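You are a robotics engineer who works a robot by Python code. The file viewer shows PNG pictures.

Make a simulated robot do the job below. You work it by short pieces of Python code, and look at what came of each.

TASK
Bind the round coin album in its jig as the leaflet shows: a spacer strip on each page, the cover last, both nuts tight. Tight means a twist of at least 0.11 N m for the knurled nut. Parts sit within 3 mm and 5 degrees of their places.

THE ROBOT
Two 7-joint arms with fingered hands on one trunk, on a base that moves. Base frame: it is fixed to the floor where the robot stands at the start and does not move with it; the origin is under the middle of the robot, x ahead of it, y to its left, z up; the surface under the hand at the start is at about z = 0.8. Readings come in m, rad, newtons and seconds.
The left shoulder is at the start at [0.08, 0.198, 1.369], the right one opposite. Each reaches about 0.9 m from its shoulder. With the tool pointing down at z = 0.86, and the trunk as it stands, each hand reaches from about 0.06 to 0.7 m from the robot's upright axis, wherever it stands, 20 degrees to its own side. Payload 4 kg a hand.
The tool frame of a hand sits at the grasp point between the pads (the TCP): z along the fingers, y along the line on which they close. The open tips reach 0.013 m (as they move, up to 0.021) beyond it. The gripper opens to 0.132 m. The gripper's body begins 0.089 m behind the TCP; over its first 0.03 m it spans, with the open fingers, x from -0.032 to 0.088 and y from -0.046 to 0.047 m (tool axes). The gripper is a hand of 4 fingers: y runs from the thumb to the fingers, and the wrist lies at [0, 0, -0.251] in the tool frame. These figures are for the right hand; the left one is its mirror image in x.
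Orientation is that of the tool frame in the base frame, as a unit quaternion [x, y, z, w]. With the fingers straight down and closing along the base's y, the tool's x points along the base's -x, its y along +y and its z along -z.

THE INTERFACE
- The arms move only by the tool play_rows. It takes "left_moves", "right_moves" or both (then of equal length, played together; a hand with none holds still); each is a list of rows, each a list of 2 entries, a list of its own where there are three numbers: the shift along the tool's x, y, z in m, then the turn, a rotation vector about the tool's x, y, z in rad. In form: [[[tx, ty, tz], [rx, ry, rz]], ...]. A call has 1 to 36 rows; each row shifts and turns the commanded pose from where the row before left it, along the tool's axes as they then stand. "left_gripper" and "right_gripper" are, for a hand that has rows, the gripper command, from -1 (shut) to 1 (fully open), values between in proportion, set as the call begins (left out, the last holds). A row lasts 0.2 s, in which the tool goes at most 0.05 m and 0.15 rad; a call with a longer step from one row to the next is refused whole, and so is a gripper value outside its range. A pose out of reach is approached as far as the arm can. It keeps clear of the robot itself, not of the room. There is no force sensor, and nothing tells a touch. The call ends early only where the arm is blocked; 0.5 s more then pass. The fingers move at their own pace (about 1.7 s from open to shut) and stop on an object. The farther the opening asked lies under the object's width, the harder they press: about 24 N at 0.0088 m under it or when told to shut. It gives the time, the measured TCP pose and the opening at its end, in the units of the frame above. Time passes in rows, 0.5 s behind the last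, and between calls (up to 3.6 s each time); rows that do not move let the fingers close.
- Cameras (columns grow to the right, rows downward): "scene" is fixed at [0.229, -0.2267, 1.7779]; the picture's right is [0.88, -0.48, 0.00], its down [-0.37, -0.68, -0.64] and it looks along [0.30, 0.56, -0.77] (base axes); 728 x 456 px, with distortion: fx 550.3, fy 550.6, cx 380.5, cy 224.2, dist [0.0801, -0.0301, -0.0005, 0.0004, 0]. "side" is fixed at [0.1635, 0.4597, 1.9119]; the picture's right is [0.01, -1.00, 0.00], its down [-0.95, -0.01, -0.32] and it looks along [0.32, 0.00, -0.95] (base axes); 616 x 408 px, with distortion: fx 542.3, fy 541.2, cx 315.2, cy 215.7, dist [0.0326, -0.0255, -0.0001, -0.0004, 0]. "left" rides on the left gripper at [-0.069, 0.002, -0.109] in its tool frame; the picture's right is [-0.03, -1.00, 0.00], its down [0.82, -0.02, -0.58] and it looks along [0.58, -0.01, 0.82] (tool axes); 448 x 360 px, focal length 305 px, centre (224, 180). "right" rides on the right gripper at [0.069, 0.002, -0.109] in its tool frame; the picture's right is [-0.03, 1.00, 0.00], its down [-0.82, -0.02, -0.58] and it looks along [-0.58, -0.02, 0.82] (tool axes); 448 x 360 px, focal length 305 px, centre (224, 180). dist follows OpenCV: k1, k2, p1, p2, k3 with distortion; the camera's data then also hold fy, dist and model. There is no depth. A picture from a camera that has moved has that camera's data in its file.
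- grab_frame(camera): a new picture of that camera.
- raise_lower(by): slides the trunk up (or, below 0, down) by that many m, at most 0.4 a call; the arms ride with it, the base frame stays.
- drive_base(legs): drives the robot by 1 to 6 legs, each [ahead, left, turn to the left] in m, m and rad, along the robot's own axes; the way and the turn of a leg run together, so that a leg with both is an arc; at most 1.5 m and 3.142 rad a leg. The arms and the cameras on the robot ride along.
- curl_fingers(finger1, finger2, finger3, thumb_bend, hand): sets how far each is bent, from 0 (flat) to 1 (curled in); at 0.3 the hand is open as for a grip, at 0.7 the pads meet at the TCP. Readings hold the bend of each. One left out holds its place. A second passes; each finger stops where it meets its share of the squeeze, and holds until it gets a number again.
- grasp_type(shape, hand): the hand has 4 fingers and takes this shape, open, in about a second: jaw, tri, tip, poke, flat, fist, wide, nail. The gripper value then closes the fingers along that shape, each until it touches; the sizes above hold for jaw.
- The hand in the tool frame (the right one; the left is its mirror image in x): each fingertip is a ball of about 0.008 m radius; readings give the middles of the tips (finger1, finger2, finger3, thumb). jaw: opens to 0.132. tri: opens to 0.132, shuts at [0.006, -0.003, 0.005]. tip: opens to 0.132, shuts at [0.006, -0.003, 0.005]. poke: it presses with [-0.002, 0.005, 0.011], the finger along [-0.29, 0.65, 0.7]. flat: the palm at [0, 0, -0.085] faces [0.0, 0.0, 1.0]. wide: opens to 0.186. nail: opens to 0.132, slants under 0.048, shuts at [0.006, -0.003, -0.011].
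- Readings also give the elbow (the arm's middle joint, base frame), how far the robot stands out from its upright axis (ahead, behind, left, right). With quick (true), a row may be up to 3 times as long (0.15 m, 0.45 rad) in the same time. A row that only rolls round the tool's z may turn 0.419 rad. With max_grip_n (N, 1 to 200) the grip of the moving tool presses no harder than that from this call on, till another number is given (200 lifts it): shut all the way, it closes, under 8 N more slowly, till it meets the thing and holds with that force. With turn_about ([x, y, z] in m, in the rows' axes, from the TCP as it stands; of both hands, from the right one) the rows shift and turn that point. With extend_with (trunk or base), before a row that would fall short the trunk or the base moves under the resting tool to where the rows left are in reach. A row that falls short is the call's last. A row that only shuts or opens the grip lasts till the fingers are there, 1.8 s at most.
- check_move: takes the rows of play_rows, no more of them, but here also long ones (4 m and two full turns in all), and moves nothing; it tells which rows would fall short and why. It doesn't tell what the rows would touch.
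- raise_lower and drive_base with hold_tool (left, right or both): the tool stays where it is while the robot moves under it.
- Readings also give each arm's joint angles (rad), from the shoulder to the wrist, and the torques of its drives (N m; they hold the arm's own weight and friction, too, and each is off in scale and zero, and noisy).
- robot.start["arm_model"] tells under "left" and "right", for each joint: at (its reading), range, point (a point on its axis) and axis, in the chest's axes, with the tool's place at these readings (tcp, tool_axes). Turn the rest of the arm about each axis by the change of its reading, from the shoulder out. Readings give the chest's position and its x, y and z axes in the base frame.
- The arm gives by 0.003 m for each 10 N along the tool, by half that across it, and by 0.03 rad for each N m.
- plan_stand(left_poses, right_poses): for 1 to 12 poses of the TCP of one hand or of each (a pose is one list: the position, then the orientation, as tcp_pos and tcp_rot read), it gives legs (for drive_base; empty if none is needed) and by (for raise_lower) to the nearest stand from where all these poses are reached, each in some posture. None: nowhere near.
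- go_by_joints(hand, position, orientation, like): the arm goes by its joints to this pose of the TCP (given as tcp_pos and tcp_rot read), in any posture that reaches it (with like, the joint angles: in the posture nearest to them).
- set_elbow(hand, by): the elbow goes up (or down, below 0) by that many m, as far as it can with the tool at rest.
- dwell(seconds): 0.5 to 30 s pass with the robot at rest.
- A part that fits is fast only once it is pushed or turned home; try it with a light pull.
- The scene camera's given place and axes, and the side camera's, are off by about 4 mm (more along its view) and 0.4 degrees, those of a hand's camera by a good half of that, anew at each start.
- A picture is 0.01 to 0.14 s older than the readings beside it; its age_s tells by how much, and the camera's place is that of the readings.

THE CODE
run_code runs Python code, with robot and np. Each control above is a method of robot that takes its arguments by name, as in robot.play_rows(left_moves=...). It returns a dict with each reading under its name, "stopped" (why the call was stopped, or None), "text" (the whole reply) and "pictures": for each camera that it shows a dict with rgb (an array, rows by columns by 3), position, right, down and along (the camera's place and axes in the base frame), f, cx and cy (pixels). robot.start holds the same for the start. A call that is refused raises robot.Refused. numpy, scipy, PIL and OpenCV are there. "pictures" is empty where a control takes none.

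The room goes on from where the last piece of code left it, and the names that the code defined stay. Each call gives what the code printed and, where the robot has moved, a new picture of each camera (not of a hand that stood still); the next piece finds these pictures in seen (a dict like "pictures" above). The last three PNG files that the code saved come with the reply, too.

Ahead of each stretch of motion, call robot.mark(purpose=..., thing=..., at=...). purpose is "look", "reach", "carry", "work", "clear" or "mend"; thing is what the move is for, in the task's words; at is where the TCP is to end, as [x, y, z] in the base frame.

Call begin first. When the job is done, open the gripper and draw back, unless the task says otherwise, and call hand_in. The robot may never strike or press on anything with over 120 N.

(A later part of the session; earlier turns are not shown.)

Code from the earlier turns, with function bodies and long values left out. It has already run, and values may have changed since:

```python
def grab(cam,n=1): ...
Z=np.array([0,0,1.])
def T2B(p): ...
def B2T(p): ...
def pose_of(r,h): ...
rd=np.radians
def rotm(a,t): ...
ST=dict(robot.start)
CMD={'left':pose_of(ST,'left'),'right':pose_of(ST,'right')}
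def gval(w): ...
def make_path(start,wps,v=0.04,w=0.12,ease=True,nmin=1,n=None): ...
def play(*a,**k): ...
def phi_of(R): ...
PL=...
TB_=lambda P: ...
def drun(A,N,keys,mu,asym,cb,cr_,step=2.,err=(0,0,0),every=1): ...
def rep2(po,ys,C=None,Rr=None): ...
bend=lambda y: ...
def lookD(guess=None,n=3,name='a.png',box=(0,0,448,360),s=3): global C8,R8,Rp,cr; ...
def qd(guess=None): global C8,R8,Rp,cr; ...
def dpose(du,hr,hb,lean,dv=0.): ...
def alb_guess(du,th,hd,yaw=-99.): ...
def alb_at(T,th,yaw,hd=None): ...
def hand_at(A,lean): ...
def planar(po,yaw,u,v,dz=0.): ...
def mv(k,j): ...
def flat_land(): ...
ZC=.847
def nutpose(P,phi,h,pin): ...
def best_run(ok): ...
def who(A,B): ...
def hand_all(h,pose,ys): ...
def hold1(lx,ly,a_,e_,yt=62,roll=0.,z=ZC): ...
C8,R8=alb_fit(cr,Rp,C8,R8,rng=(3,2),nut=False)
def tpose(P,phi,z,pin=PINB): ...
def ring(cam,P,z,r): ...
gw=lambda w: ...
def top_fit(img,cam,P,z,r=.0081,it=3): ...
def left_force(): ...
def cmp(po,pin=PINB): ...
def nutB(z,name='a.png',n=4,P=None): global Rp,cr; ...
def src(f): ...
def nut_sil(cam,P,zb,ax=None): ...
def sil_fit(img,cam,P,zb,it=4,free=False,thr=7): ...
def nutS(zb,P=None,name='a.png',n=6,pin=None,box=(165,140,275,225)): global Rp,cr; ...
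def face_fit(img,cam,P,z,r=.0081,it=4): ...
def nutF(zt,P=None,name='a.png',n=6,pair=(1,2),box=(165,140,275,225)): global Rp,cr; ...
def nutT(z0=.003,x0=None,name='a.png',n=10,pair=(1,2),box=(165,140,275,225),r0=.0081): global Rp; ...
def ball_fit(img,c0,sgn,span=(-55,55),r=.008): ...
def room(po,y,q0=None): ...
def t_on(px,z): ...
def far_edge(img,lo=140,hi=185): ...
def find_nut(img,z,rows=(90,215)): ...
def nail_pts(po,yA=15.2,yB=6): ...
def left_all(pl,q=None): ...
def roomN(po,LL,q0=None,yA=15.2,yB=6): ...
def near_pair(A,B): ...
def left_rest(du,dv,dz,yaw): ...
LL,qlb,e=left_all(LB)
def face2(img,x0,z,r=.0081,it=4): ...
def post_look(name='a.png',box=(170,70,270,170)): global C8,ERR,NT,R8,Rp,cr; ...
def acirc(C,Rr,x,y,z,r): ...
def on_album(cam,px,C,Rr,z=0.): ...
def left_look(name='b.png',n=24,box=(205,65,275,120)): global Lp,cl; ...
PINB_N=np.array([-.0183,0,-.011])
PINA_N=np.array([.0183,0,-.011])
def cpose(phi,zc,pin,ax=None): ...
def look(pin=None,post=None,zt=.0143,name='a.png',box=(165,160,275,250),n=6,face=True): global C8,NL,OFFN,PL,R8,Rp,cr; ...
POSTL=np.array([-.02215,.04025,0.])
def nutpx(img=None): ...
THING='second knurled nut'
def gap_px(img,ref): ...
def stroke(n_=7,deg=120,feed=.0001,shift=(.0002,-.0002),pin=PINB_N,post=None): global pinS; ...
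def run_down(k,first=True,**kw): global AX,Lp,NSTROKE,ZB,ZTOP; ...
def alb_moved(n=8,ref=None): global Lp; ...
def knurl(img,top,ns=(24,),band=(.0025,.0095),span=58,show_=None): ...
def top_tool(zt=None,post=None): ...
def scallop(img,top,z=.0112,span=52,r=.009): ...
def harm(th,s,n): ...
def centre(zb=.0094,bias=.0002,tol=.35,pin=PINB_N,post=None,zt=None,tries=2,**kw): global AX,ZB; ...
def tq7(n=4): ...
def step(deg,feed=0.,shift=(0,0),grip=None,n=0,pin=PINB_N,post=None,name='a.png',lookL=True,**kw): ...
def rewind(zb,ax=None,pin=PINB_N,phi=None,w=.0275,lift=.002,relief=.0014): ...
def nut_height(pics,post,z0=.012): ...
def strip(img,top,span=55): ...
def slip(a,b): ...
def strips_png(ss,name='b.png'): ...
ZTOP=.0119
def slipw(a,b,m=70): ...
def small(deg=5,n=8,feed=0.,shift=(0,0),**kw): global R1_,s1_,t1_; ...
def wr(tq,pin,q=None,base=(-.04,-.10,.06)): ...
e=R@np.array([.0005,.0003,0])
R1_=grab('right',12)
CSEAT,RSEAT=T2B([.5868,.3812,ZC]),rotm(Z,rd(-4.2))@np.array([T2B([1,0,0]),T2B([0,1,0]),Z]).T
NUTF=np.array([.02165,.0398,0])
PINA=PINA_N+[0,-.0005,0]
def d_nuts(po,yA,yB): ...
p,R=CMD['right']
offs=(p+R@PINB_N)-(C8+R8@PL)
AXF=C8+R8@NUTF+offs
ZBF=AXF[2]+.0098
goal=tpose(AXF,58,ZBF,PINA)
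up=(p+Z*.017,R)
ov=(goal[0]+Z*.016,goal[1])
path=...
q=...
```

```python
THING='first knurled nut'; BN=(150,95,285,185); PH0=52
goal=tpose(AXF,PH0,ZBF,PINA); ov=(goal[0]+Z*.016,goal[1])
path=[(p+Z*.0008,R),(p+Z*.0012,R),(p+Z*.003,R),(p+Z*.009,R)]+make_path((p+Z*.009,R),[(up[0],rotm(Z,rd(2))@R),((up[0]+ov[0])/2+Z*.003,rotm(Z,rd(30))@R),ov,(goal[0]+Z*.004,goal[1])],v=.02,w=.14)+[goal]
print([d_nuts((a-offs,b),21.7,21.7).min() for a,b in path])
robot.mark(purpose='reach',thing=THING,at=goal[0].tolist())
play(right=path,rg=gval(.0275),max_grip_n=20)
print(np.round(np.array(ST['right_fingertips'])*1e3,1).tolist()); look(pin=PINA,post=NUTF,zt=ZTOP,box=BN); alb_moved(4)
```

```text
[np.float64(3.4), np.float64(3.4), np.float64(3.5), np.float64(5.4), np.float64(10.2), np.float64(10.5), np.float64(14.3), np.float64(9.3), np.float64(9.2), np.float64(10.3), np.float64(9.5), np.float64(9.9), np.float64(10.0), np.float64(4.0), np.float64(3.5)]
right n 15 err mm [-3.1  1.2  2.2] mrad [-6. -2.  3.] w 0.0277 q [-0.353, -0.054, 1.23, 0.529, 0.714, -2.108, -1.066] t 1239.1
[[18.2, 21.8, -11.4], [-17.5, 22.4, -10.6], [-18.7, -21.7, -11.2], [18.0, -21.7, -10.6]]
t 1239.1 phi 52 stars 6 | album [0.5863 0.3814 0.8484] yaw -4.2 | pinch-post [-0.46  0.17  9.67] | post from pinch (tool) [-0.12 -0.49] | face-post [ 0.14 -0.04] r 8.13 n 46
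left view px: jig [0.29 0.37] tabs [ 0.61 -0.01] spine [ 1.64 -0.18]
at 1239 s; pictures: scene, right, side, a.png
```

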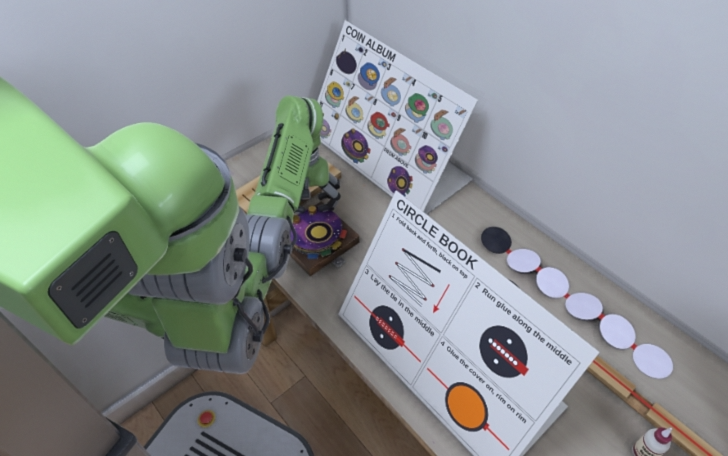

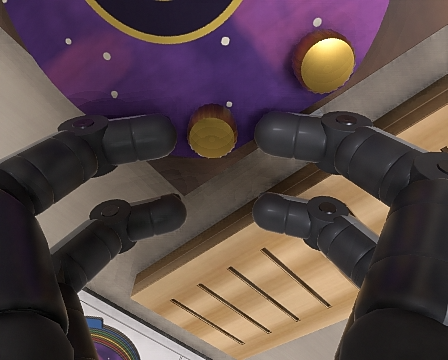

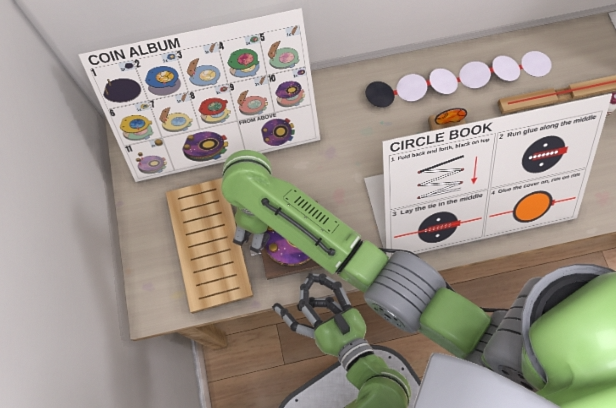

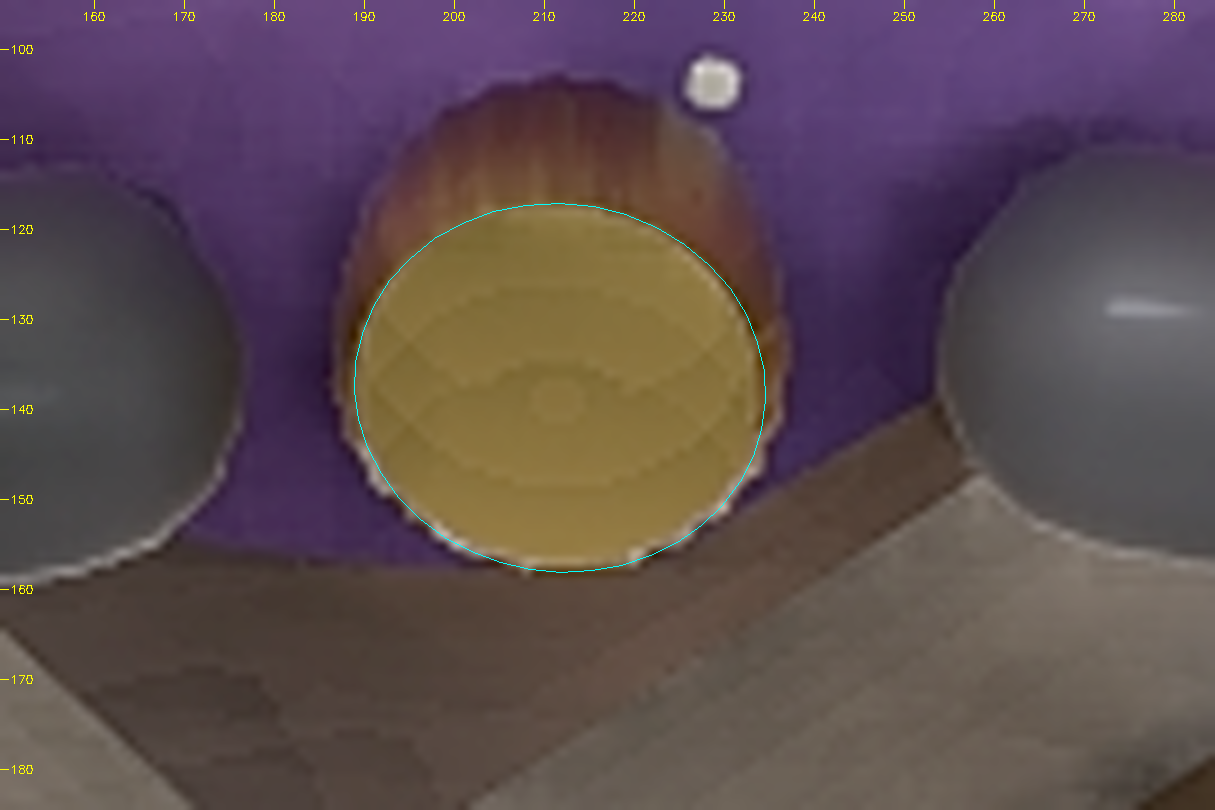

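```python
KW=dict(pin=PINA,post=NUTF,box=BN); pinS=PINA+np.r_[OFFN[:2]*1e-3,0]; p,R=CMD['right']; AX=p+R@pinS; ZB=AX[2]
step(48,.0015,grip=14,n=4,**KW); print(wr(ST['right_joint torques'],PINA))
```

```text
right n 7 err mm [-5.2  1.2  4. ] mrad [-5. -6.  5.] w 0.0058 q [-0.321, -0.082, 1.332, 0.41, 0.674, -2.033, -0.302] t 1241.5
tips [[12.6, -10.5], [6.2, -11.8], [-5.5, -11.8], [-14.8, -11.0]]
q7 torque [0.11 0.11 0.1  0.22 0.1 ] mean 0.128 others [ 1.86 16.26 14.24 10.53 -0.83  0.03]
t 1243.5 phi 4 stars 4 | album [0.5863 0.3816 0.8495] yaw -4.3 | pinch-post [-2.4  -0.02  8.83] | post from pinch (tool) [-2.39 -0.33] | face-post [0.15 0.22] r 8.09 n 39
left view px: jig [ 0.38 -0.07] tabs [ 0.73 -0.02] spine [ 1.58 -0.2 ]
[-4.549 -0.964  0.06 ]
at 1244 s; pictures: scene, right, side, a.png
```

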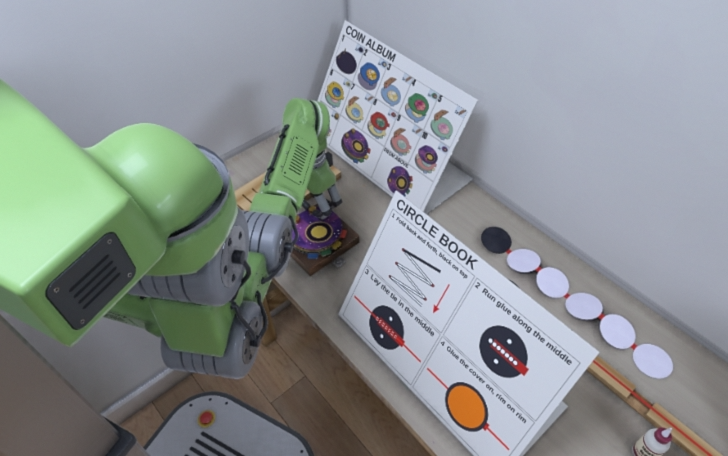

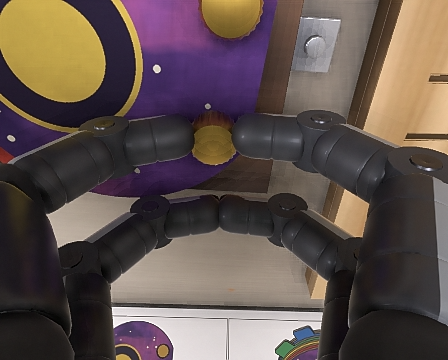

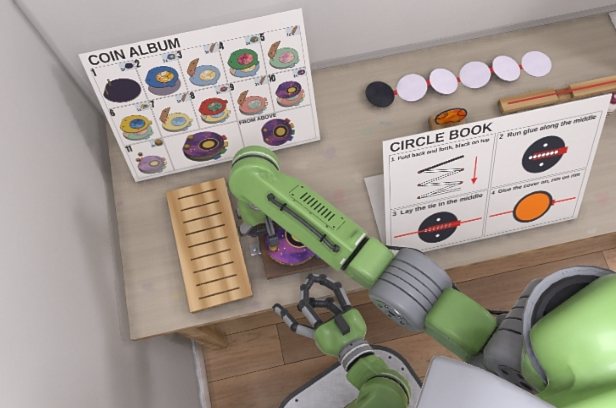

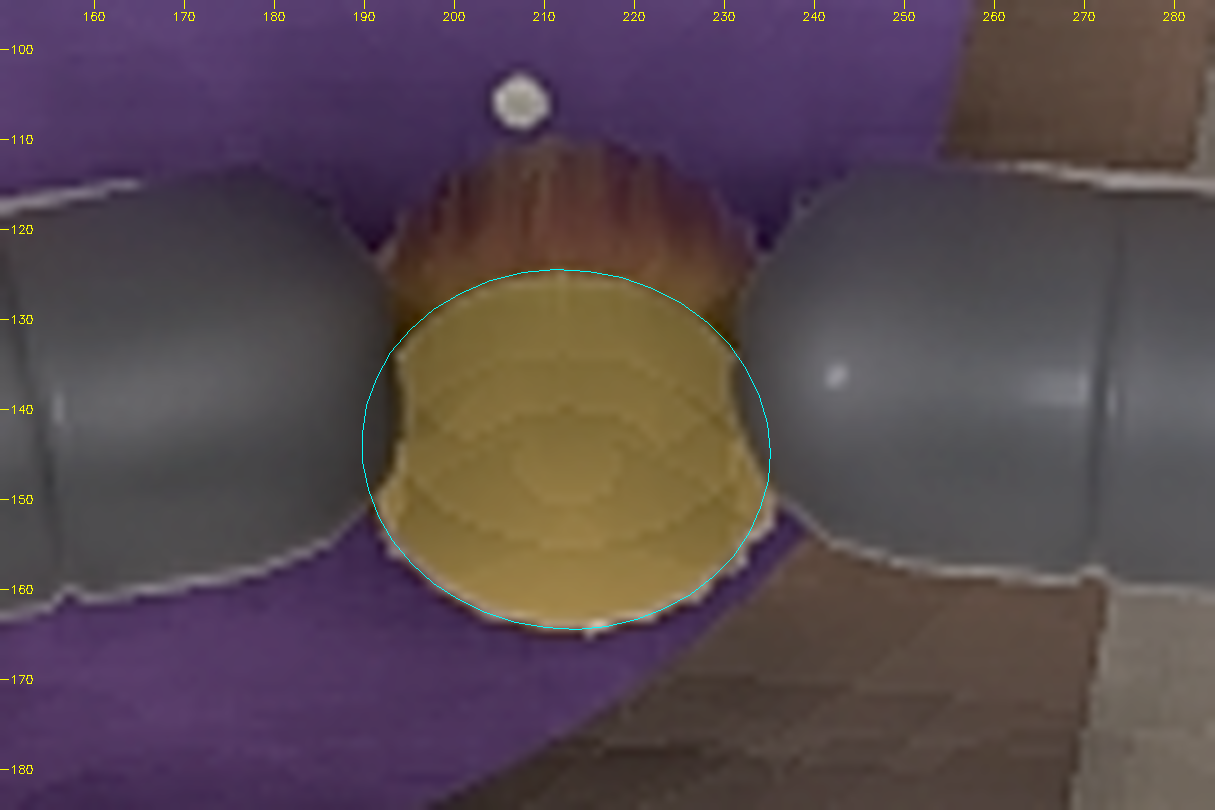

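```python
p,R=CMD['right']; e=R@np.array([-.0005,0,0])
rows=[(p+Z*.0012,R),(p+Z*.0015,R),(p+e+Z*.0018,R),(p+e+Z*.0015,R)]
robot.mark(purpose='reach',thing=THING,at=rows[-1][0].tolist())
play(right=rows,rg=gval(.0275),max_grip_n=20)
mA0=tq7(8); look(zt=ZTOP,**KW); alb_moved(4)
```

```text
right n 4 err mm [-1.6  0.7  3.6] mrad [-7. -5.  3.] w 0.0244 q [-0.321, -0.077, 1.332, 0.407, 0.674, -2.039, -0.3] t 1244.8
q7 torque [ 0.07  0.09  0.14  0.1   0.04  0.13  0.04  0.12 -0.01] mean 0.080 others [ 0.29 15.8  14.2   9.91 -0.09 -0.08]
t 1248.8 phi 4 stars 3 | album [0.5868 0.382  0.8487] yaw -4.1 | pinch-post [1.13 0.37 9.42] | post from pinch (tool) [ 1.18 -0.2 ] | face-post [0.06 0.11] r 8.03 n 42
left view px: jig [0.38 0.39] tabs [0.85 0.05] spine [ 1.72 -0.18]
at 1249 s; pictures: scene, right, side, a.png
```

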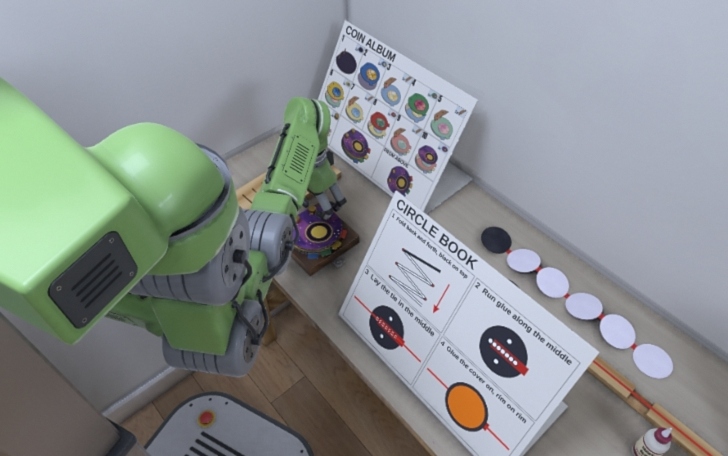

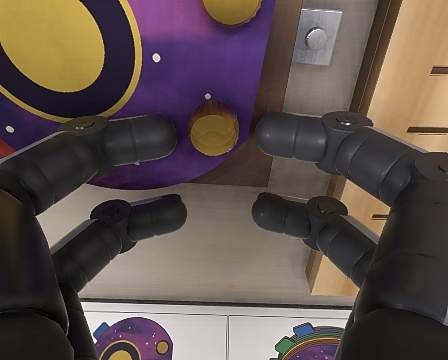

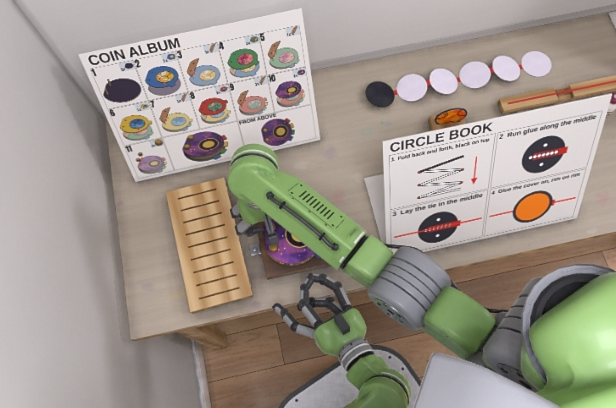

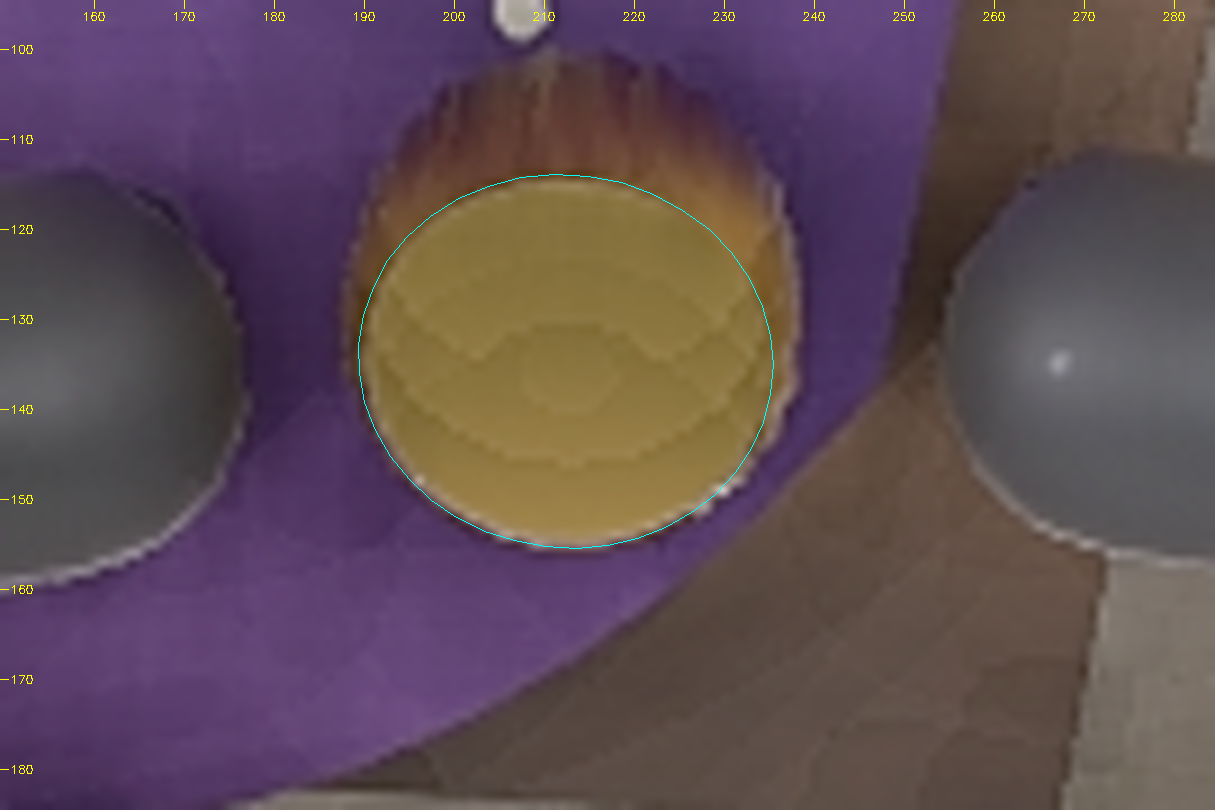

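```python
p,R=CMD['right']; e=R@np.array([.0007,0,0])
robot.mark(purpose='work',thing=THING,at=(p+e).tolist())
play(right=[(p+e,R)],rg=-1,max_grip_n=30); look(zt=ZTOP,**KW); pinS=PINA+np.r_[OFFN[:2]*1e-3,0]
R1_=grab('right',16); s1_=strip(R1_,top_tool(.0116))
if abs(OFFN[0]-.4)<.8: small(8,n=8,feed=.0007,**KW)
```

```text
right n 1 err mm [-3.8 -0.8  3.4] mrad [-7. -5.  7.] w 0.0109 q [-0.321, -0.08, 1.333, 0.408, 0.674, -2.039, -0.3] t 1249.9
t 1249.9 phi 4 stars 3 | album [0.5855 0.3798 0.8493] yaw -4.1 | pinch-post [-0.18 -0.03  9.72] | post from pinch (tool) [-0.18  0.  ] | face-post [0.15 0.12] r 8.08 n 47
right n 1 err mm [-2.3  0.8  3.2] mrad [ -4. -12.   4.] w 0.0055 q [-0.316, -0.096, 1.356, 0.396, 0.665, -2.021, -0.173] t 1250.9
tips [[13.7, -10.9], [4.8, -12.1], [-5.2, -12.1], [-13.3, -11.0]]
q7 torque [0.15 0.1  0.21 0.15 0.09 0.05 0.07 0.13 0.17] mean 0.124 others [ 0.69 16.58 14.57 10.63 -0.3   0.19]
t 1254.9 phi -4 stars 4 | album [0.5872 0.3816 0.8481] yaw -4.2 | pinch-post [-0.01 -0.27  9.86] | post from pinch (tool) [-0.01  0.27] | face-post [0.2  0.19] r 8.06 n 33
left view px: jig [0.54 0.31] tabs [1.18 0.3 ] spine [ 1.8  -0.01]
slip (np.float64(-8.0), np.float64(0.82), np.float64(-0.52))
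at 1255 s; pictures: scene, right, side, a.png, b.png
```

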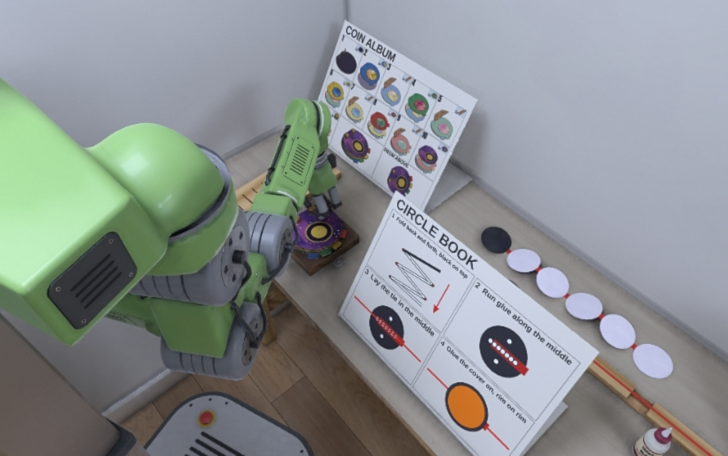

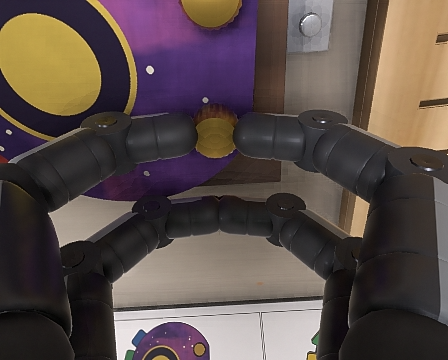

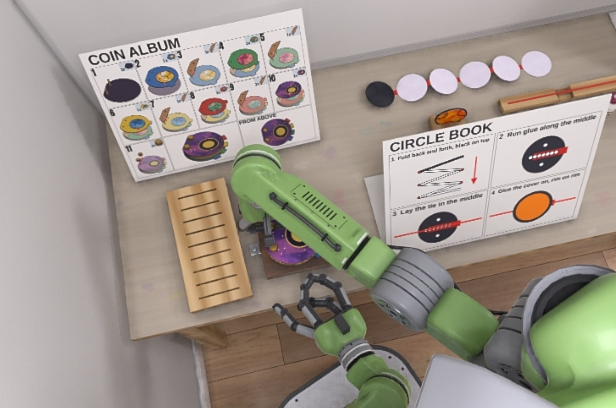

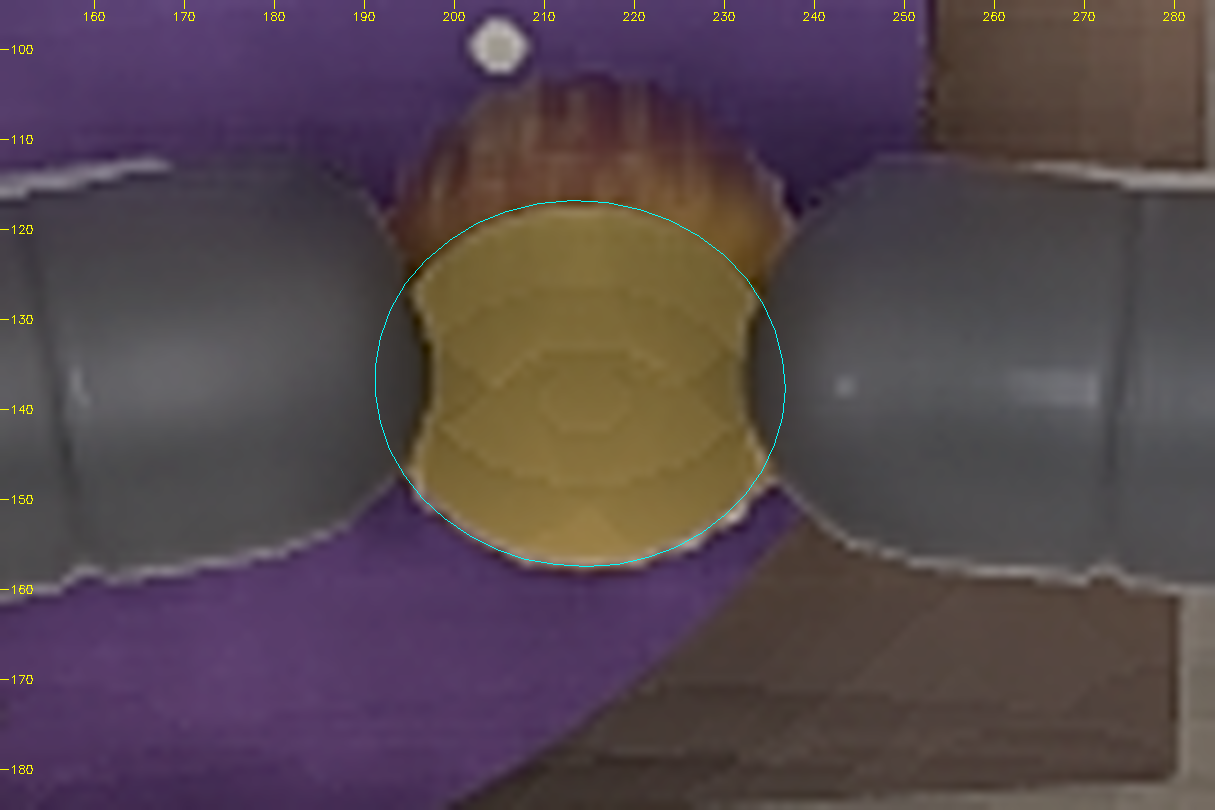

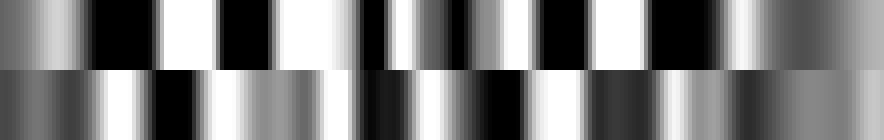

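```python
small(8,n=8,feed=.0006,**KW)
```

```text
right n 1 err mm [-2.2  1.9  3.1] mrad [ -0. -10.   5.] w 0.0055 q [-0.311, -0.11, 1.379, 0.38, 0.661, -2.009, -0.045] t 1255.5
tips [[12.5, -10.8], [4.8, -12.1], [-5.2, -12.1], [-14.0, -11.3]]
q7 torque [0.21 0.11 0.11 0.06 0.05 0.05 0.16 0.07 0.06] mean 0.098 others [ 1.21 16.09 14.28 10.34 -0.58 -0.01]
t 1259.6 phi -12 stars 4 | album [0.588  0.3825 0.8478] yaw -4.3 | pinch-post [-1.53 -0.02  9.7 ] | post from pinch (tool) [-1.52  0.23] | face-post [0.08 0.2 ] r 8.04 n 33
left view px: jig [0.39 0.04] tabs [1.09 0.2 ] spine [1.45 0.02]
slip (np.float64(6.0), np.float64(0.71), np.float64(-0.6))
at 1260 s; pictures: scene, right, side, a.png, b.png
```

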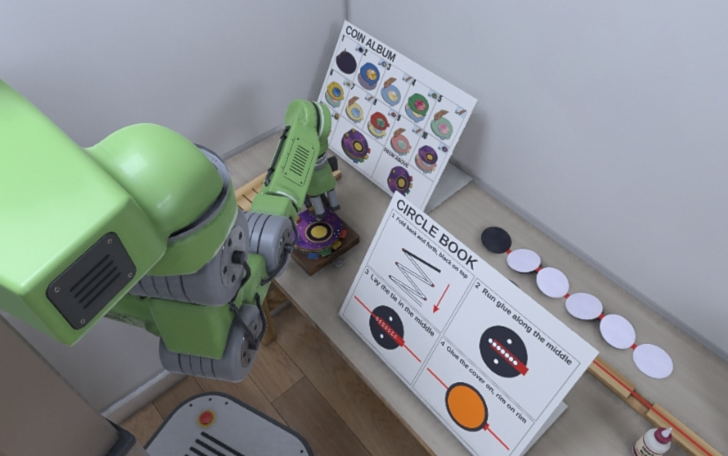

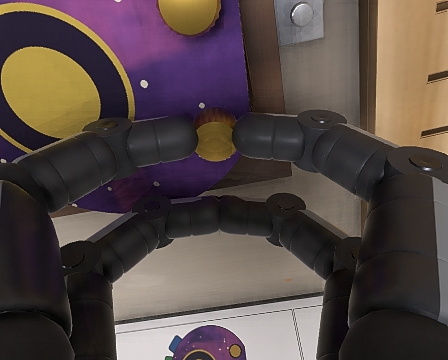

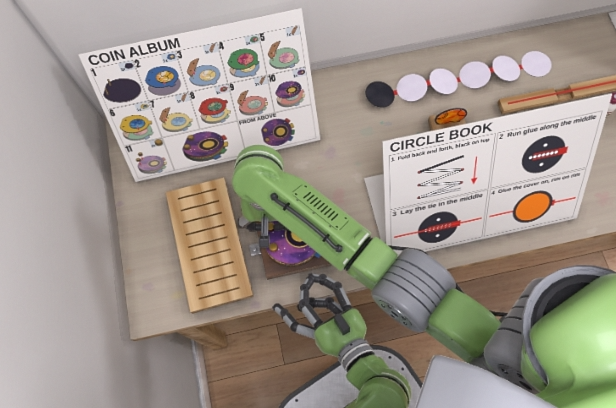

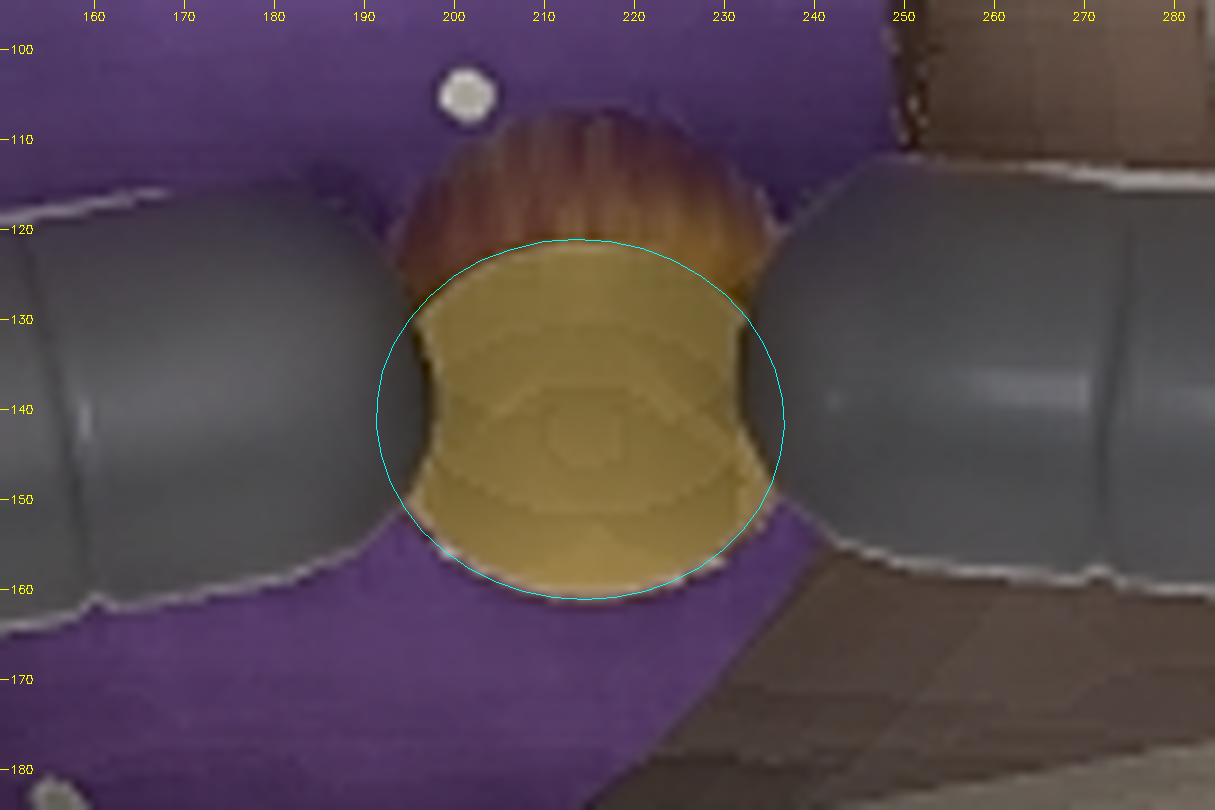

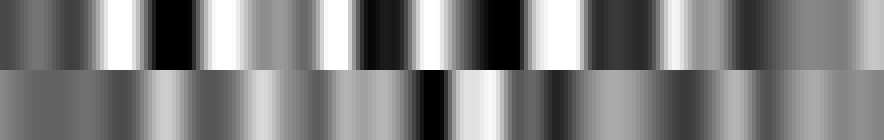

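```python
p,R=CMD['right']; AX=p+R@pinS; print(np.round(B2T(AX),4),ZB)
rewind(AX[2]-.0006,ax=AX+R@np.array([-.0003,0,0]),pin=PINA,phi=30,relief=.0008,lift=.0015); look(zt=ZTOP,**KW)
```

```text
[0.6138 0.4188 0.8544] 0.8557499379764316
right n 8 err mm [-2.7  1.1  0.5] mrad [-3. -8.  5.] w 0.0271 q [-0.337, -0.059, 1.278, 0.459, 0.686, -2.056, -0.728] t 1262.5
t 1262.5 phi 30 stars 4 | album [0.5869 0.3814 0.8467] yaw -4.0 | pinch-post [0.15 0.11 7.47] | post from pinch (tool) [0.19 0.01] | face-post [0.1  0.01] r 8.05 n 45
at 1263 s; pictures: scene, right, side, a.png
```

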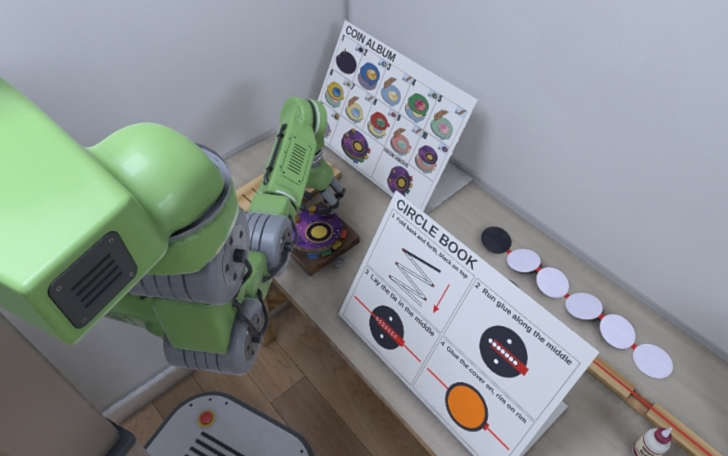

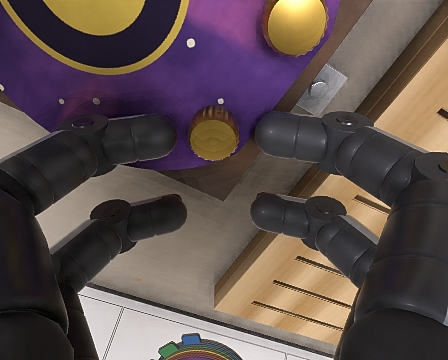

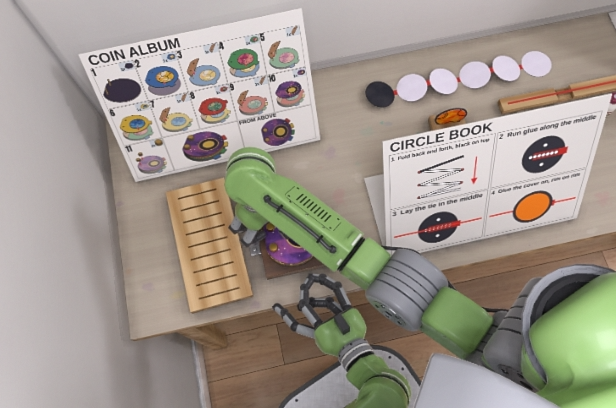

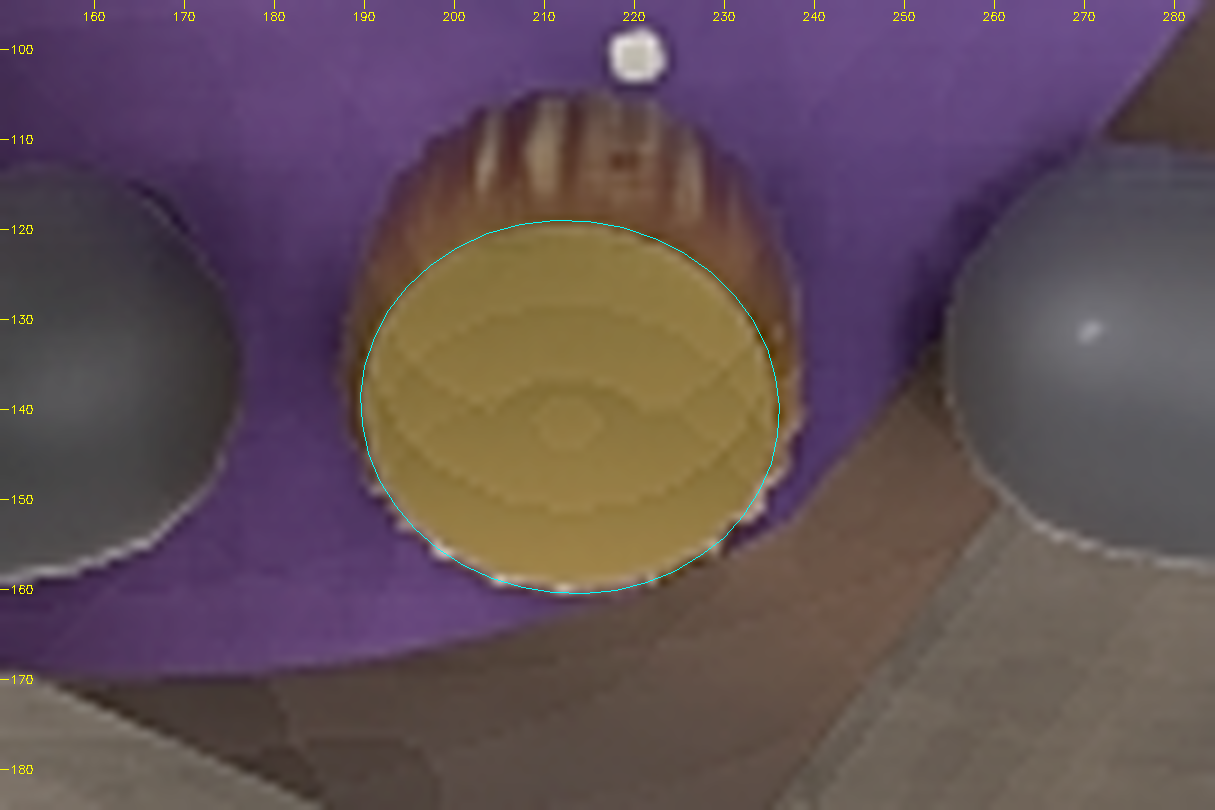

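```python
p,R=CMD['right']
robot.mark(purpose='work',thing=THING,at=p.tolist())
play(right=[(p,R)],rg=-1,max_grip_n=30); look(zt=ZTOP,name='c.png',**KW); print(np.round(np.array(ST['right_fingertips'])*1e3,1).tolist()); mc=tq7(3); pinS=PINA+np.r_[OFFN[:2]*1e-3,0]
R1_=grab('right',16); s1_=strip(R1_,top_tool(.0116))
if abs(OFFN[0]-.3)<.8: small(7,n=8,**KW)
```

```text
right n 1 err mm [-2.7  1.1  0.5] mrad [-3. -6.  1.] w 0.0091 q [-0.337, -0.059, 1.278, 0.457, 0.686, -2.056, -0.724] t 1263.8
t 1263.8 phi 30 stars 4 | album [0.5868 0.3815 0.8466] yaw -3.9 | pinch-post [0.26 0.12 7.66] | post from pinch (tool) [0.28 0.07] | face-post [ 0.22 -0.04] r 8.09 n 48
[[18.2, 15.7, -10.4], [-19.1, 6.9, -11.1], [-18.6, -6.4, -11.6], [20.0, -17.0, -11.4]]
q7 torque [0.03 0.05 0.09 0.12] mean 0.072 others [ 0.01 16.68 14.85 11.04 -0.05  0.09]
right n 1 err mm [-3.6  1.9  2.1] mrad [-5. -8.  8.] w 0.0045 q [-0.332, -0.065, 1.292, 0.442, 0.679, -2.047, -0.62] t 1266.2
tips [[14.5, -10.5], [5.0, -11.2], [-4.4, -12.3], [-14.4, -11.8]]
q7 torque [0.22 0.2  0.22 0.25 0.28 0.28 0.14 0.21 0.14] mean 0.216 others [ 0.38 17.67 15.33 11.37 -0.15  0.29]
t 1270.2 phi 23 stars 4 | album [0.586  0.3829 0.8484] yaw -4.4 | pinch-post [-0.07 -0.54  7.6 ] | post from pinch (tool) [-0.32  0.47] | face-post [0.18 0.02] r 8.06 n 37
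left view px: jig [0.81 0.32] tabs [1.34 0.44] spine [ 2.46 -0.09]
slip (np.float64(-7.5), np.float64(0.91), np.float64(-0.58))
at 1270 s; pictures: scene, right, side, c.png, a.png, b.png
```

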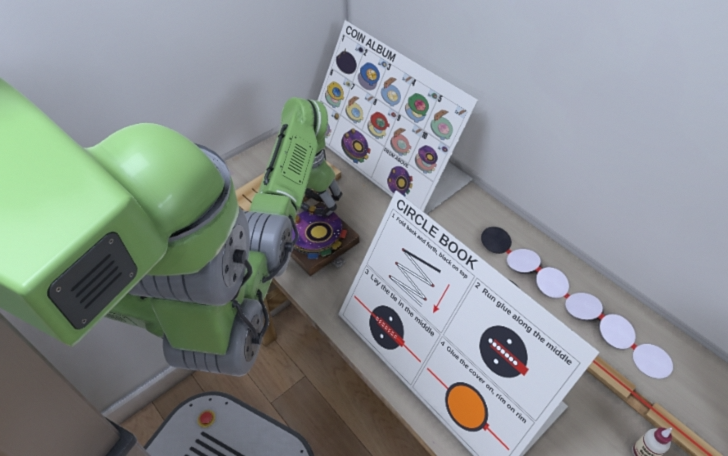

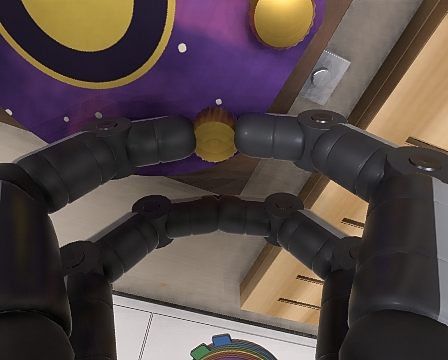

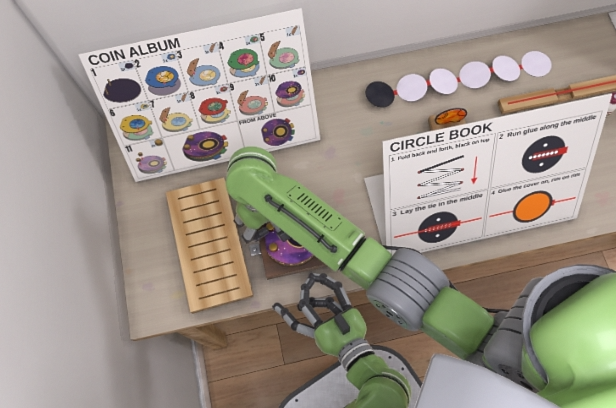

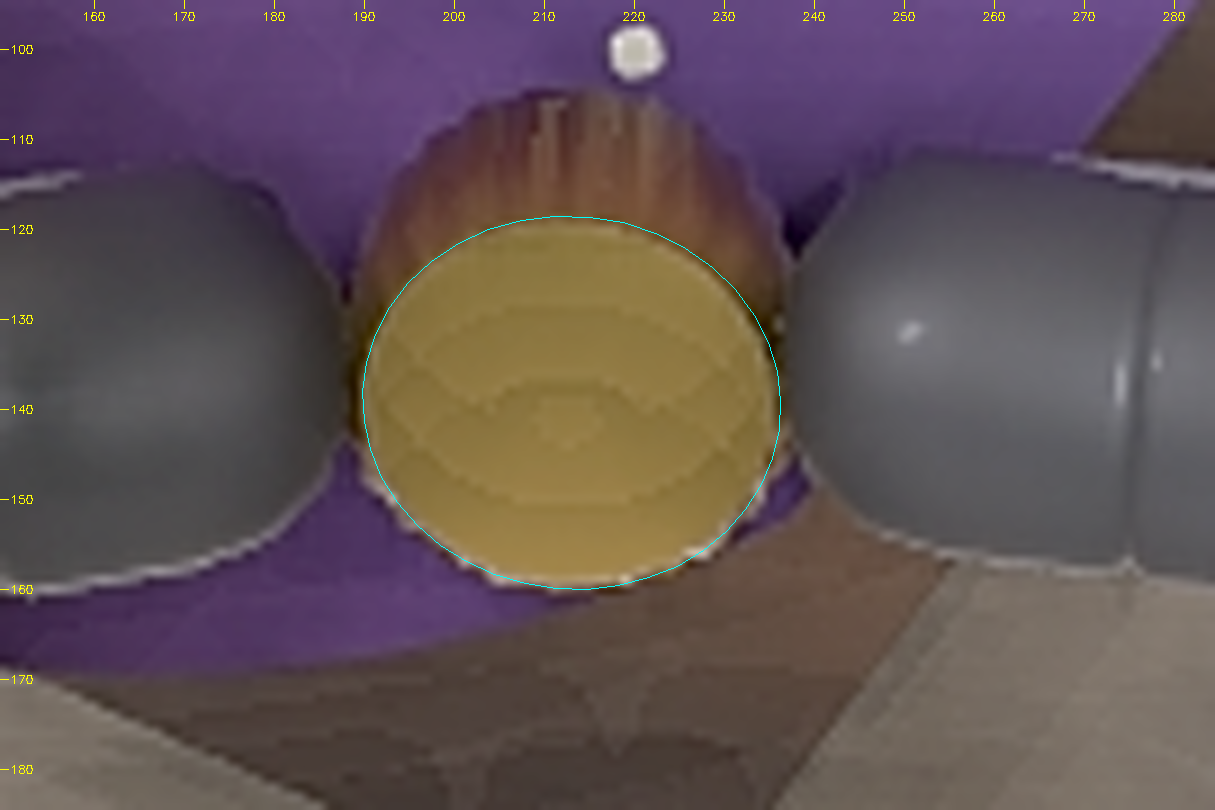

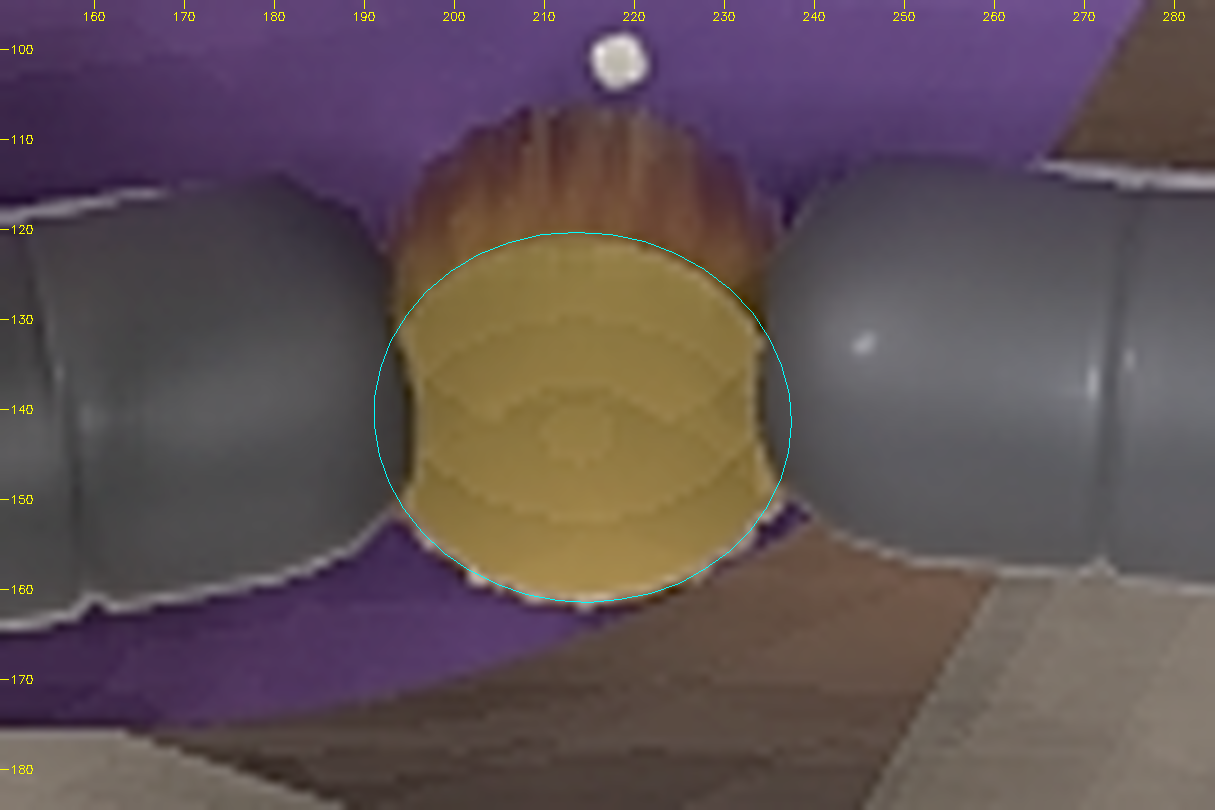

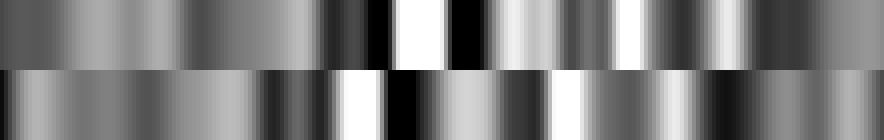

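```python
small(7,n=12,shift=(.0007,.00025),**KW)
```

```text
right n 1 err mm [-4.1  0.5  1.7] mrad [-2. -2.  3.] w 0.0049 q [-0.325, -0.063, 1.306, 0.419, 0.681, -2.039, -0.504] t 1270.9
tips [[14.5, -10.5], [5.0, -11.2], [-4.4, -12.3], [-13.6, -10.4]]
q7 torque [0.31 0.31 0.28 0.23 0.24 0.27 0.27 0.26 0.3  0.21 0.29 0.25 0.21] mean 0.264 others [-0.07 18.29 15.57 11.48  0.    0.58]
t 1277.1 phi 16 stars 3 | album [0.5862 0.3818 0.848 ] yaw -4.5 | pinch-post [-0.12 -0.41  7.83] | post from pinch (tool) [-0.28  0.37] | face-post [0.15 0.09] r 8.07 n 38
left view px: jig [1.23 0.28] tabs [1.72 0.93] spine [2.43 0.01]
slip (np.float64(-7.0), np.float64(0.94), np.float64(-0.62))
at 1277 s; pictures: scene, right, side, a.png, b.png
```

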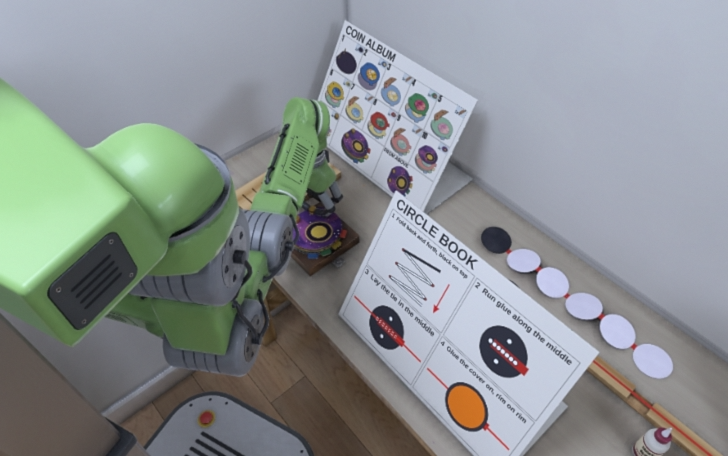

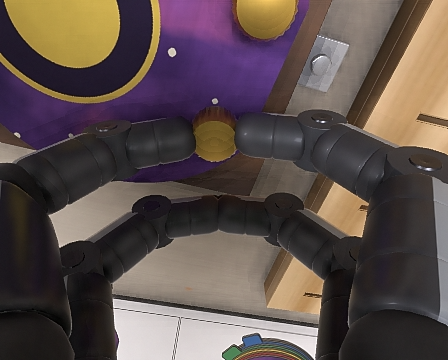

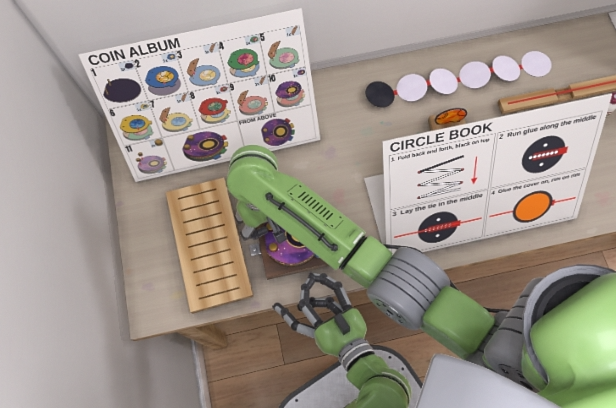

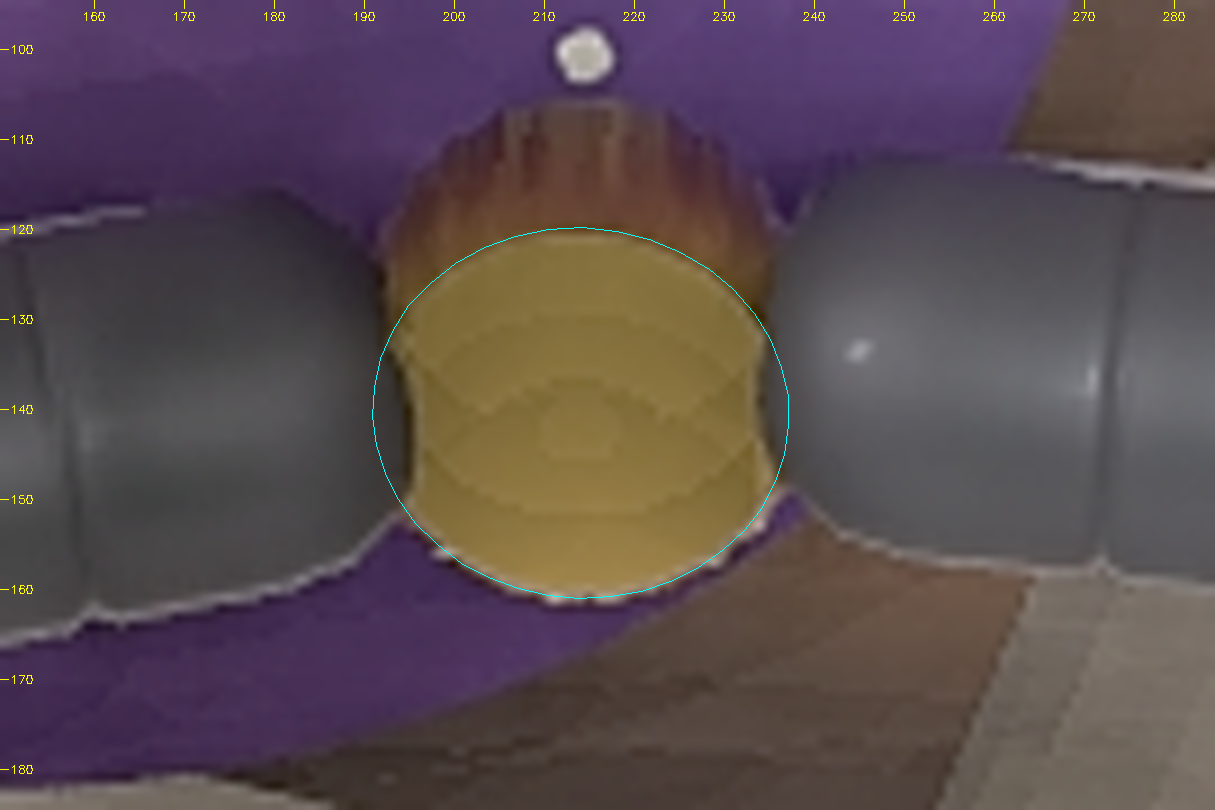

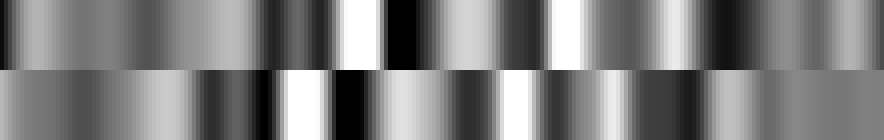

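```python
def swing(deg,feed=.0005,n=3):
    p,R=CMD['right']; c=C8+(p-pose_of(ST,'right')[0]); out=[]
    for k in np.arange(1,n+1)/n:
        Q=rotm(Z,rd(deg)*k); out.append((c+Q@(p-c)-Z*feed*k,Q@R))
    return out
sw=swing(3.8); print(np.round(B2T(sw[-1][0]+sw[-1][1]@PINA-CMD['right'][0]-CMD['right'][1]@PINA)*1e3,2))
robot.mark(purpose='mend',thing='coin album',at=sw[-1][0].tolist())
play(right=[CMD['right']]*3+sw,rg=-1,max_grip_n=7); tq7(2); look(zt=ZTOP,**KW); alb_moved(4)
```

```text
[-2.55  1.54 -0.5 ]
right n 6 err mm [-0.7  0.5  2.2] mrad [ 0. -4.  0.] w 0.0044 q [-0.333, -0.066, 1.3, 0.429, 0.681, -2.042, -0.559] t 1278.8
q7 torque [0.09 0.1  0.07] mean 0.087 others [-0.02 15.02 13.26  8.63  0.18 -0.04]
t 1279.8 phi 20 stars 3 | album [0.5881 0.3822 0.8477] yaw -1.9 | pinch-post [ 0.41 -0.29  7.61] | post from pinch (tool) [0.29 0.43] | face-post [0.19 0.06] r 8.03 n 41
left view px: jig [0.58 0.39] tabs [2.19 0.17] spine [ 2.46 -0.21]
at 1280 s; pictures: scene, right, side, a.png
```

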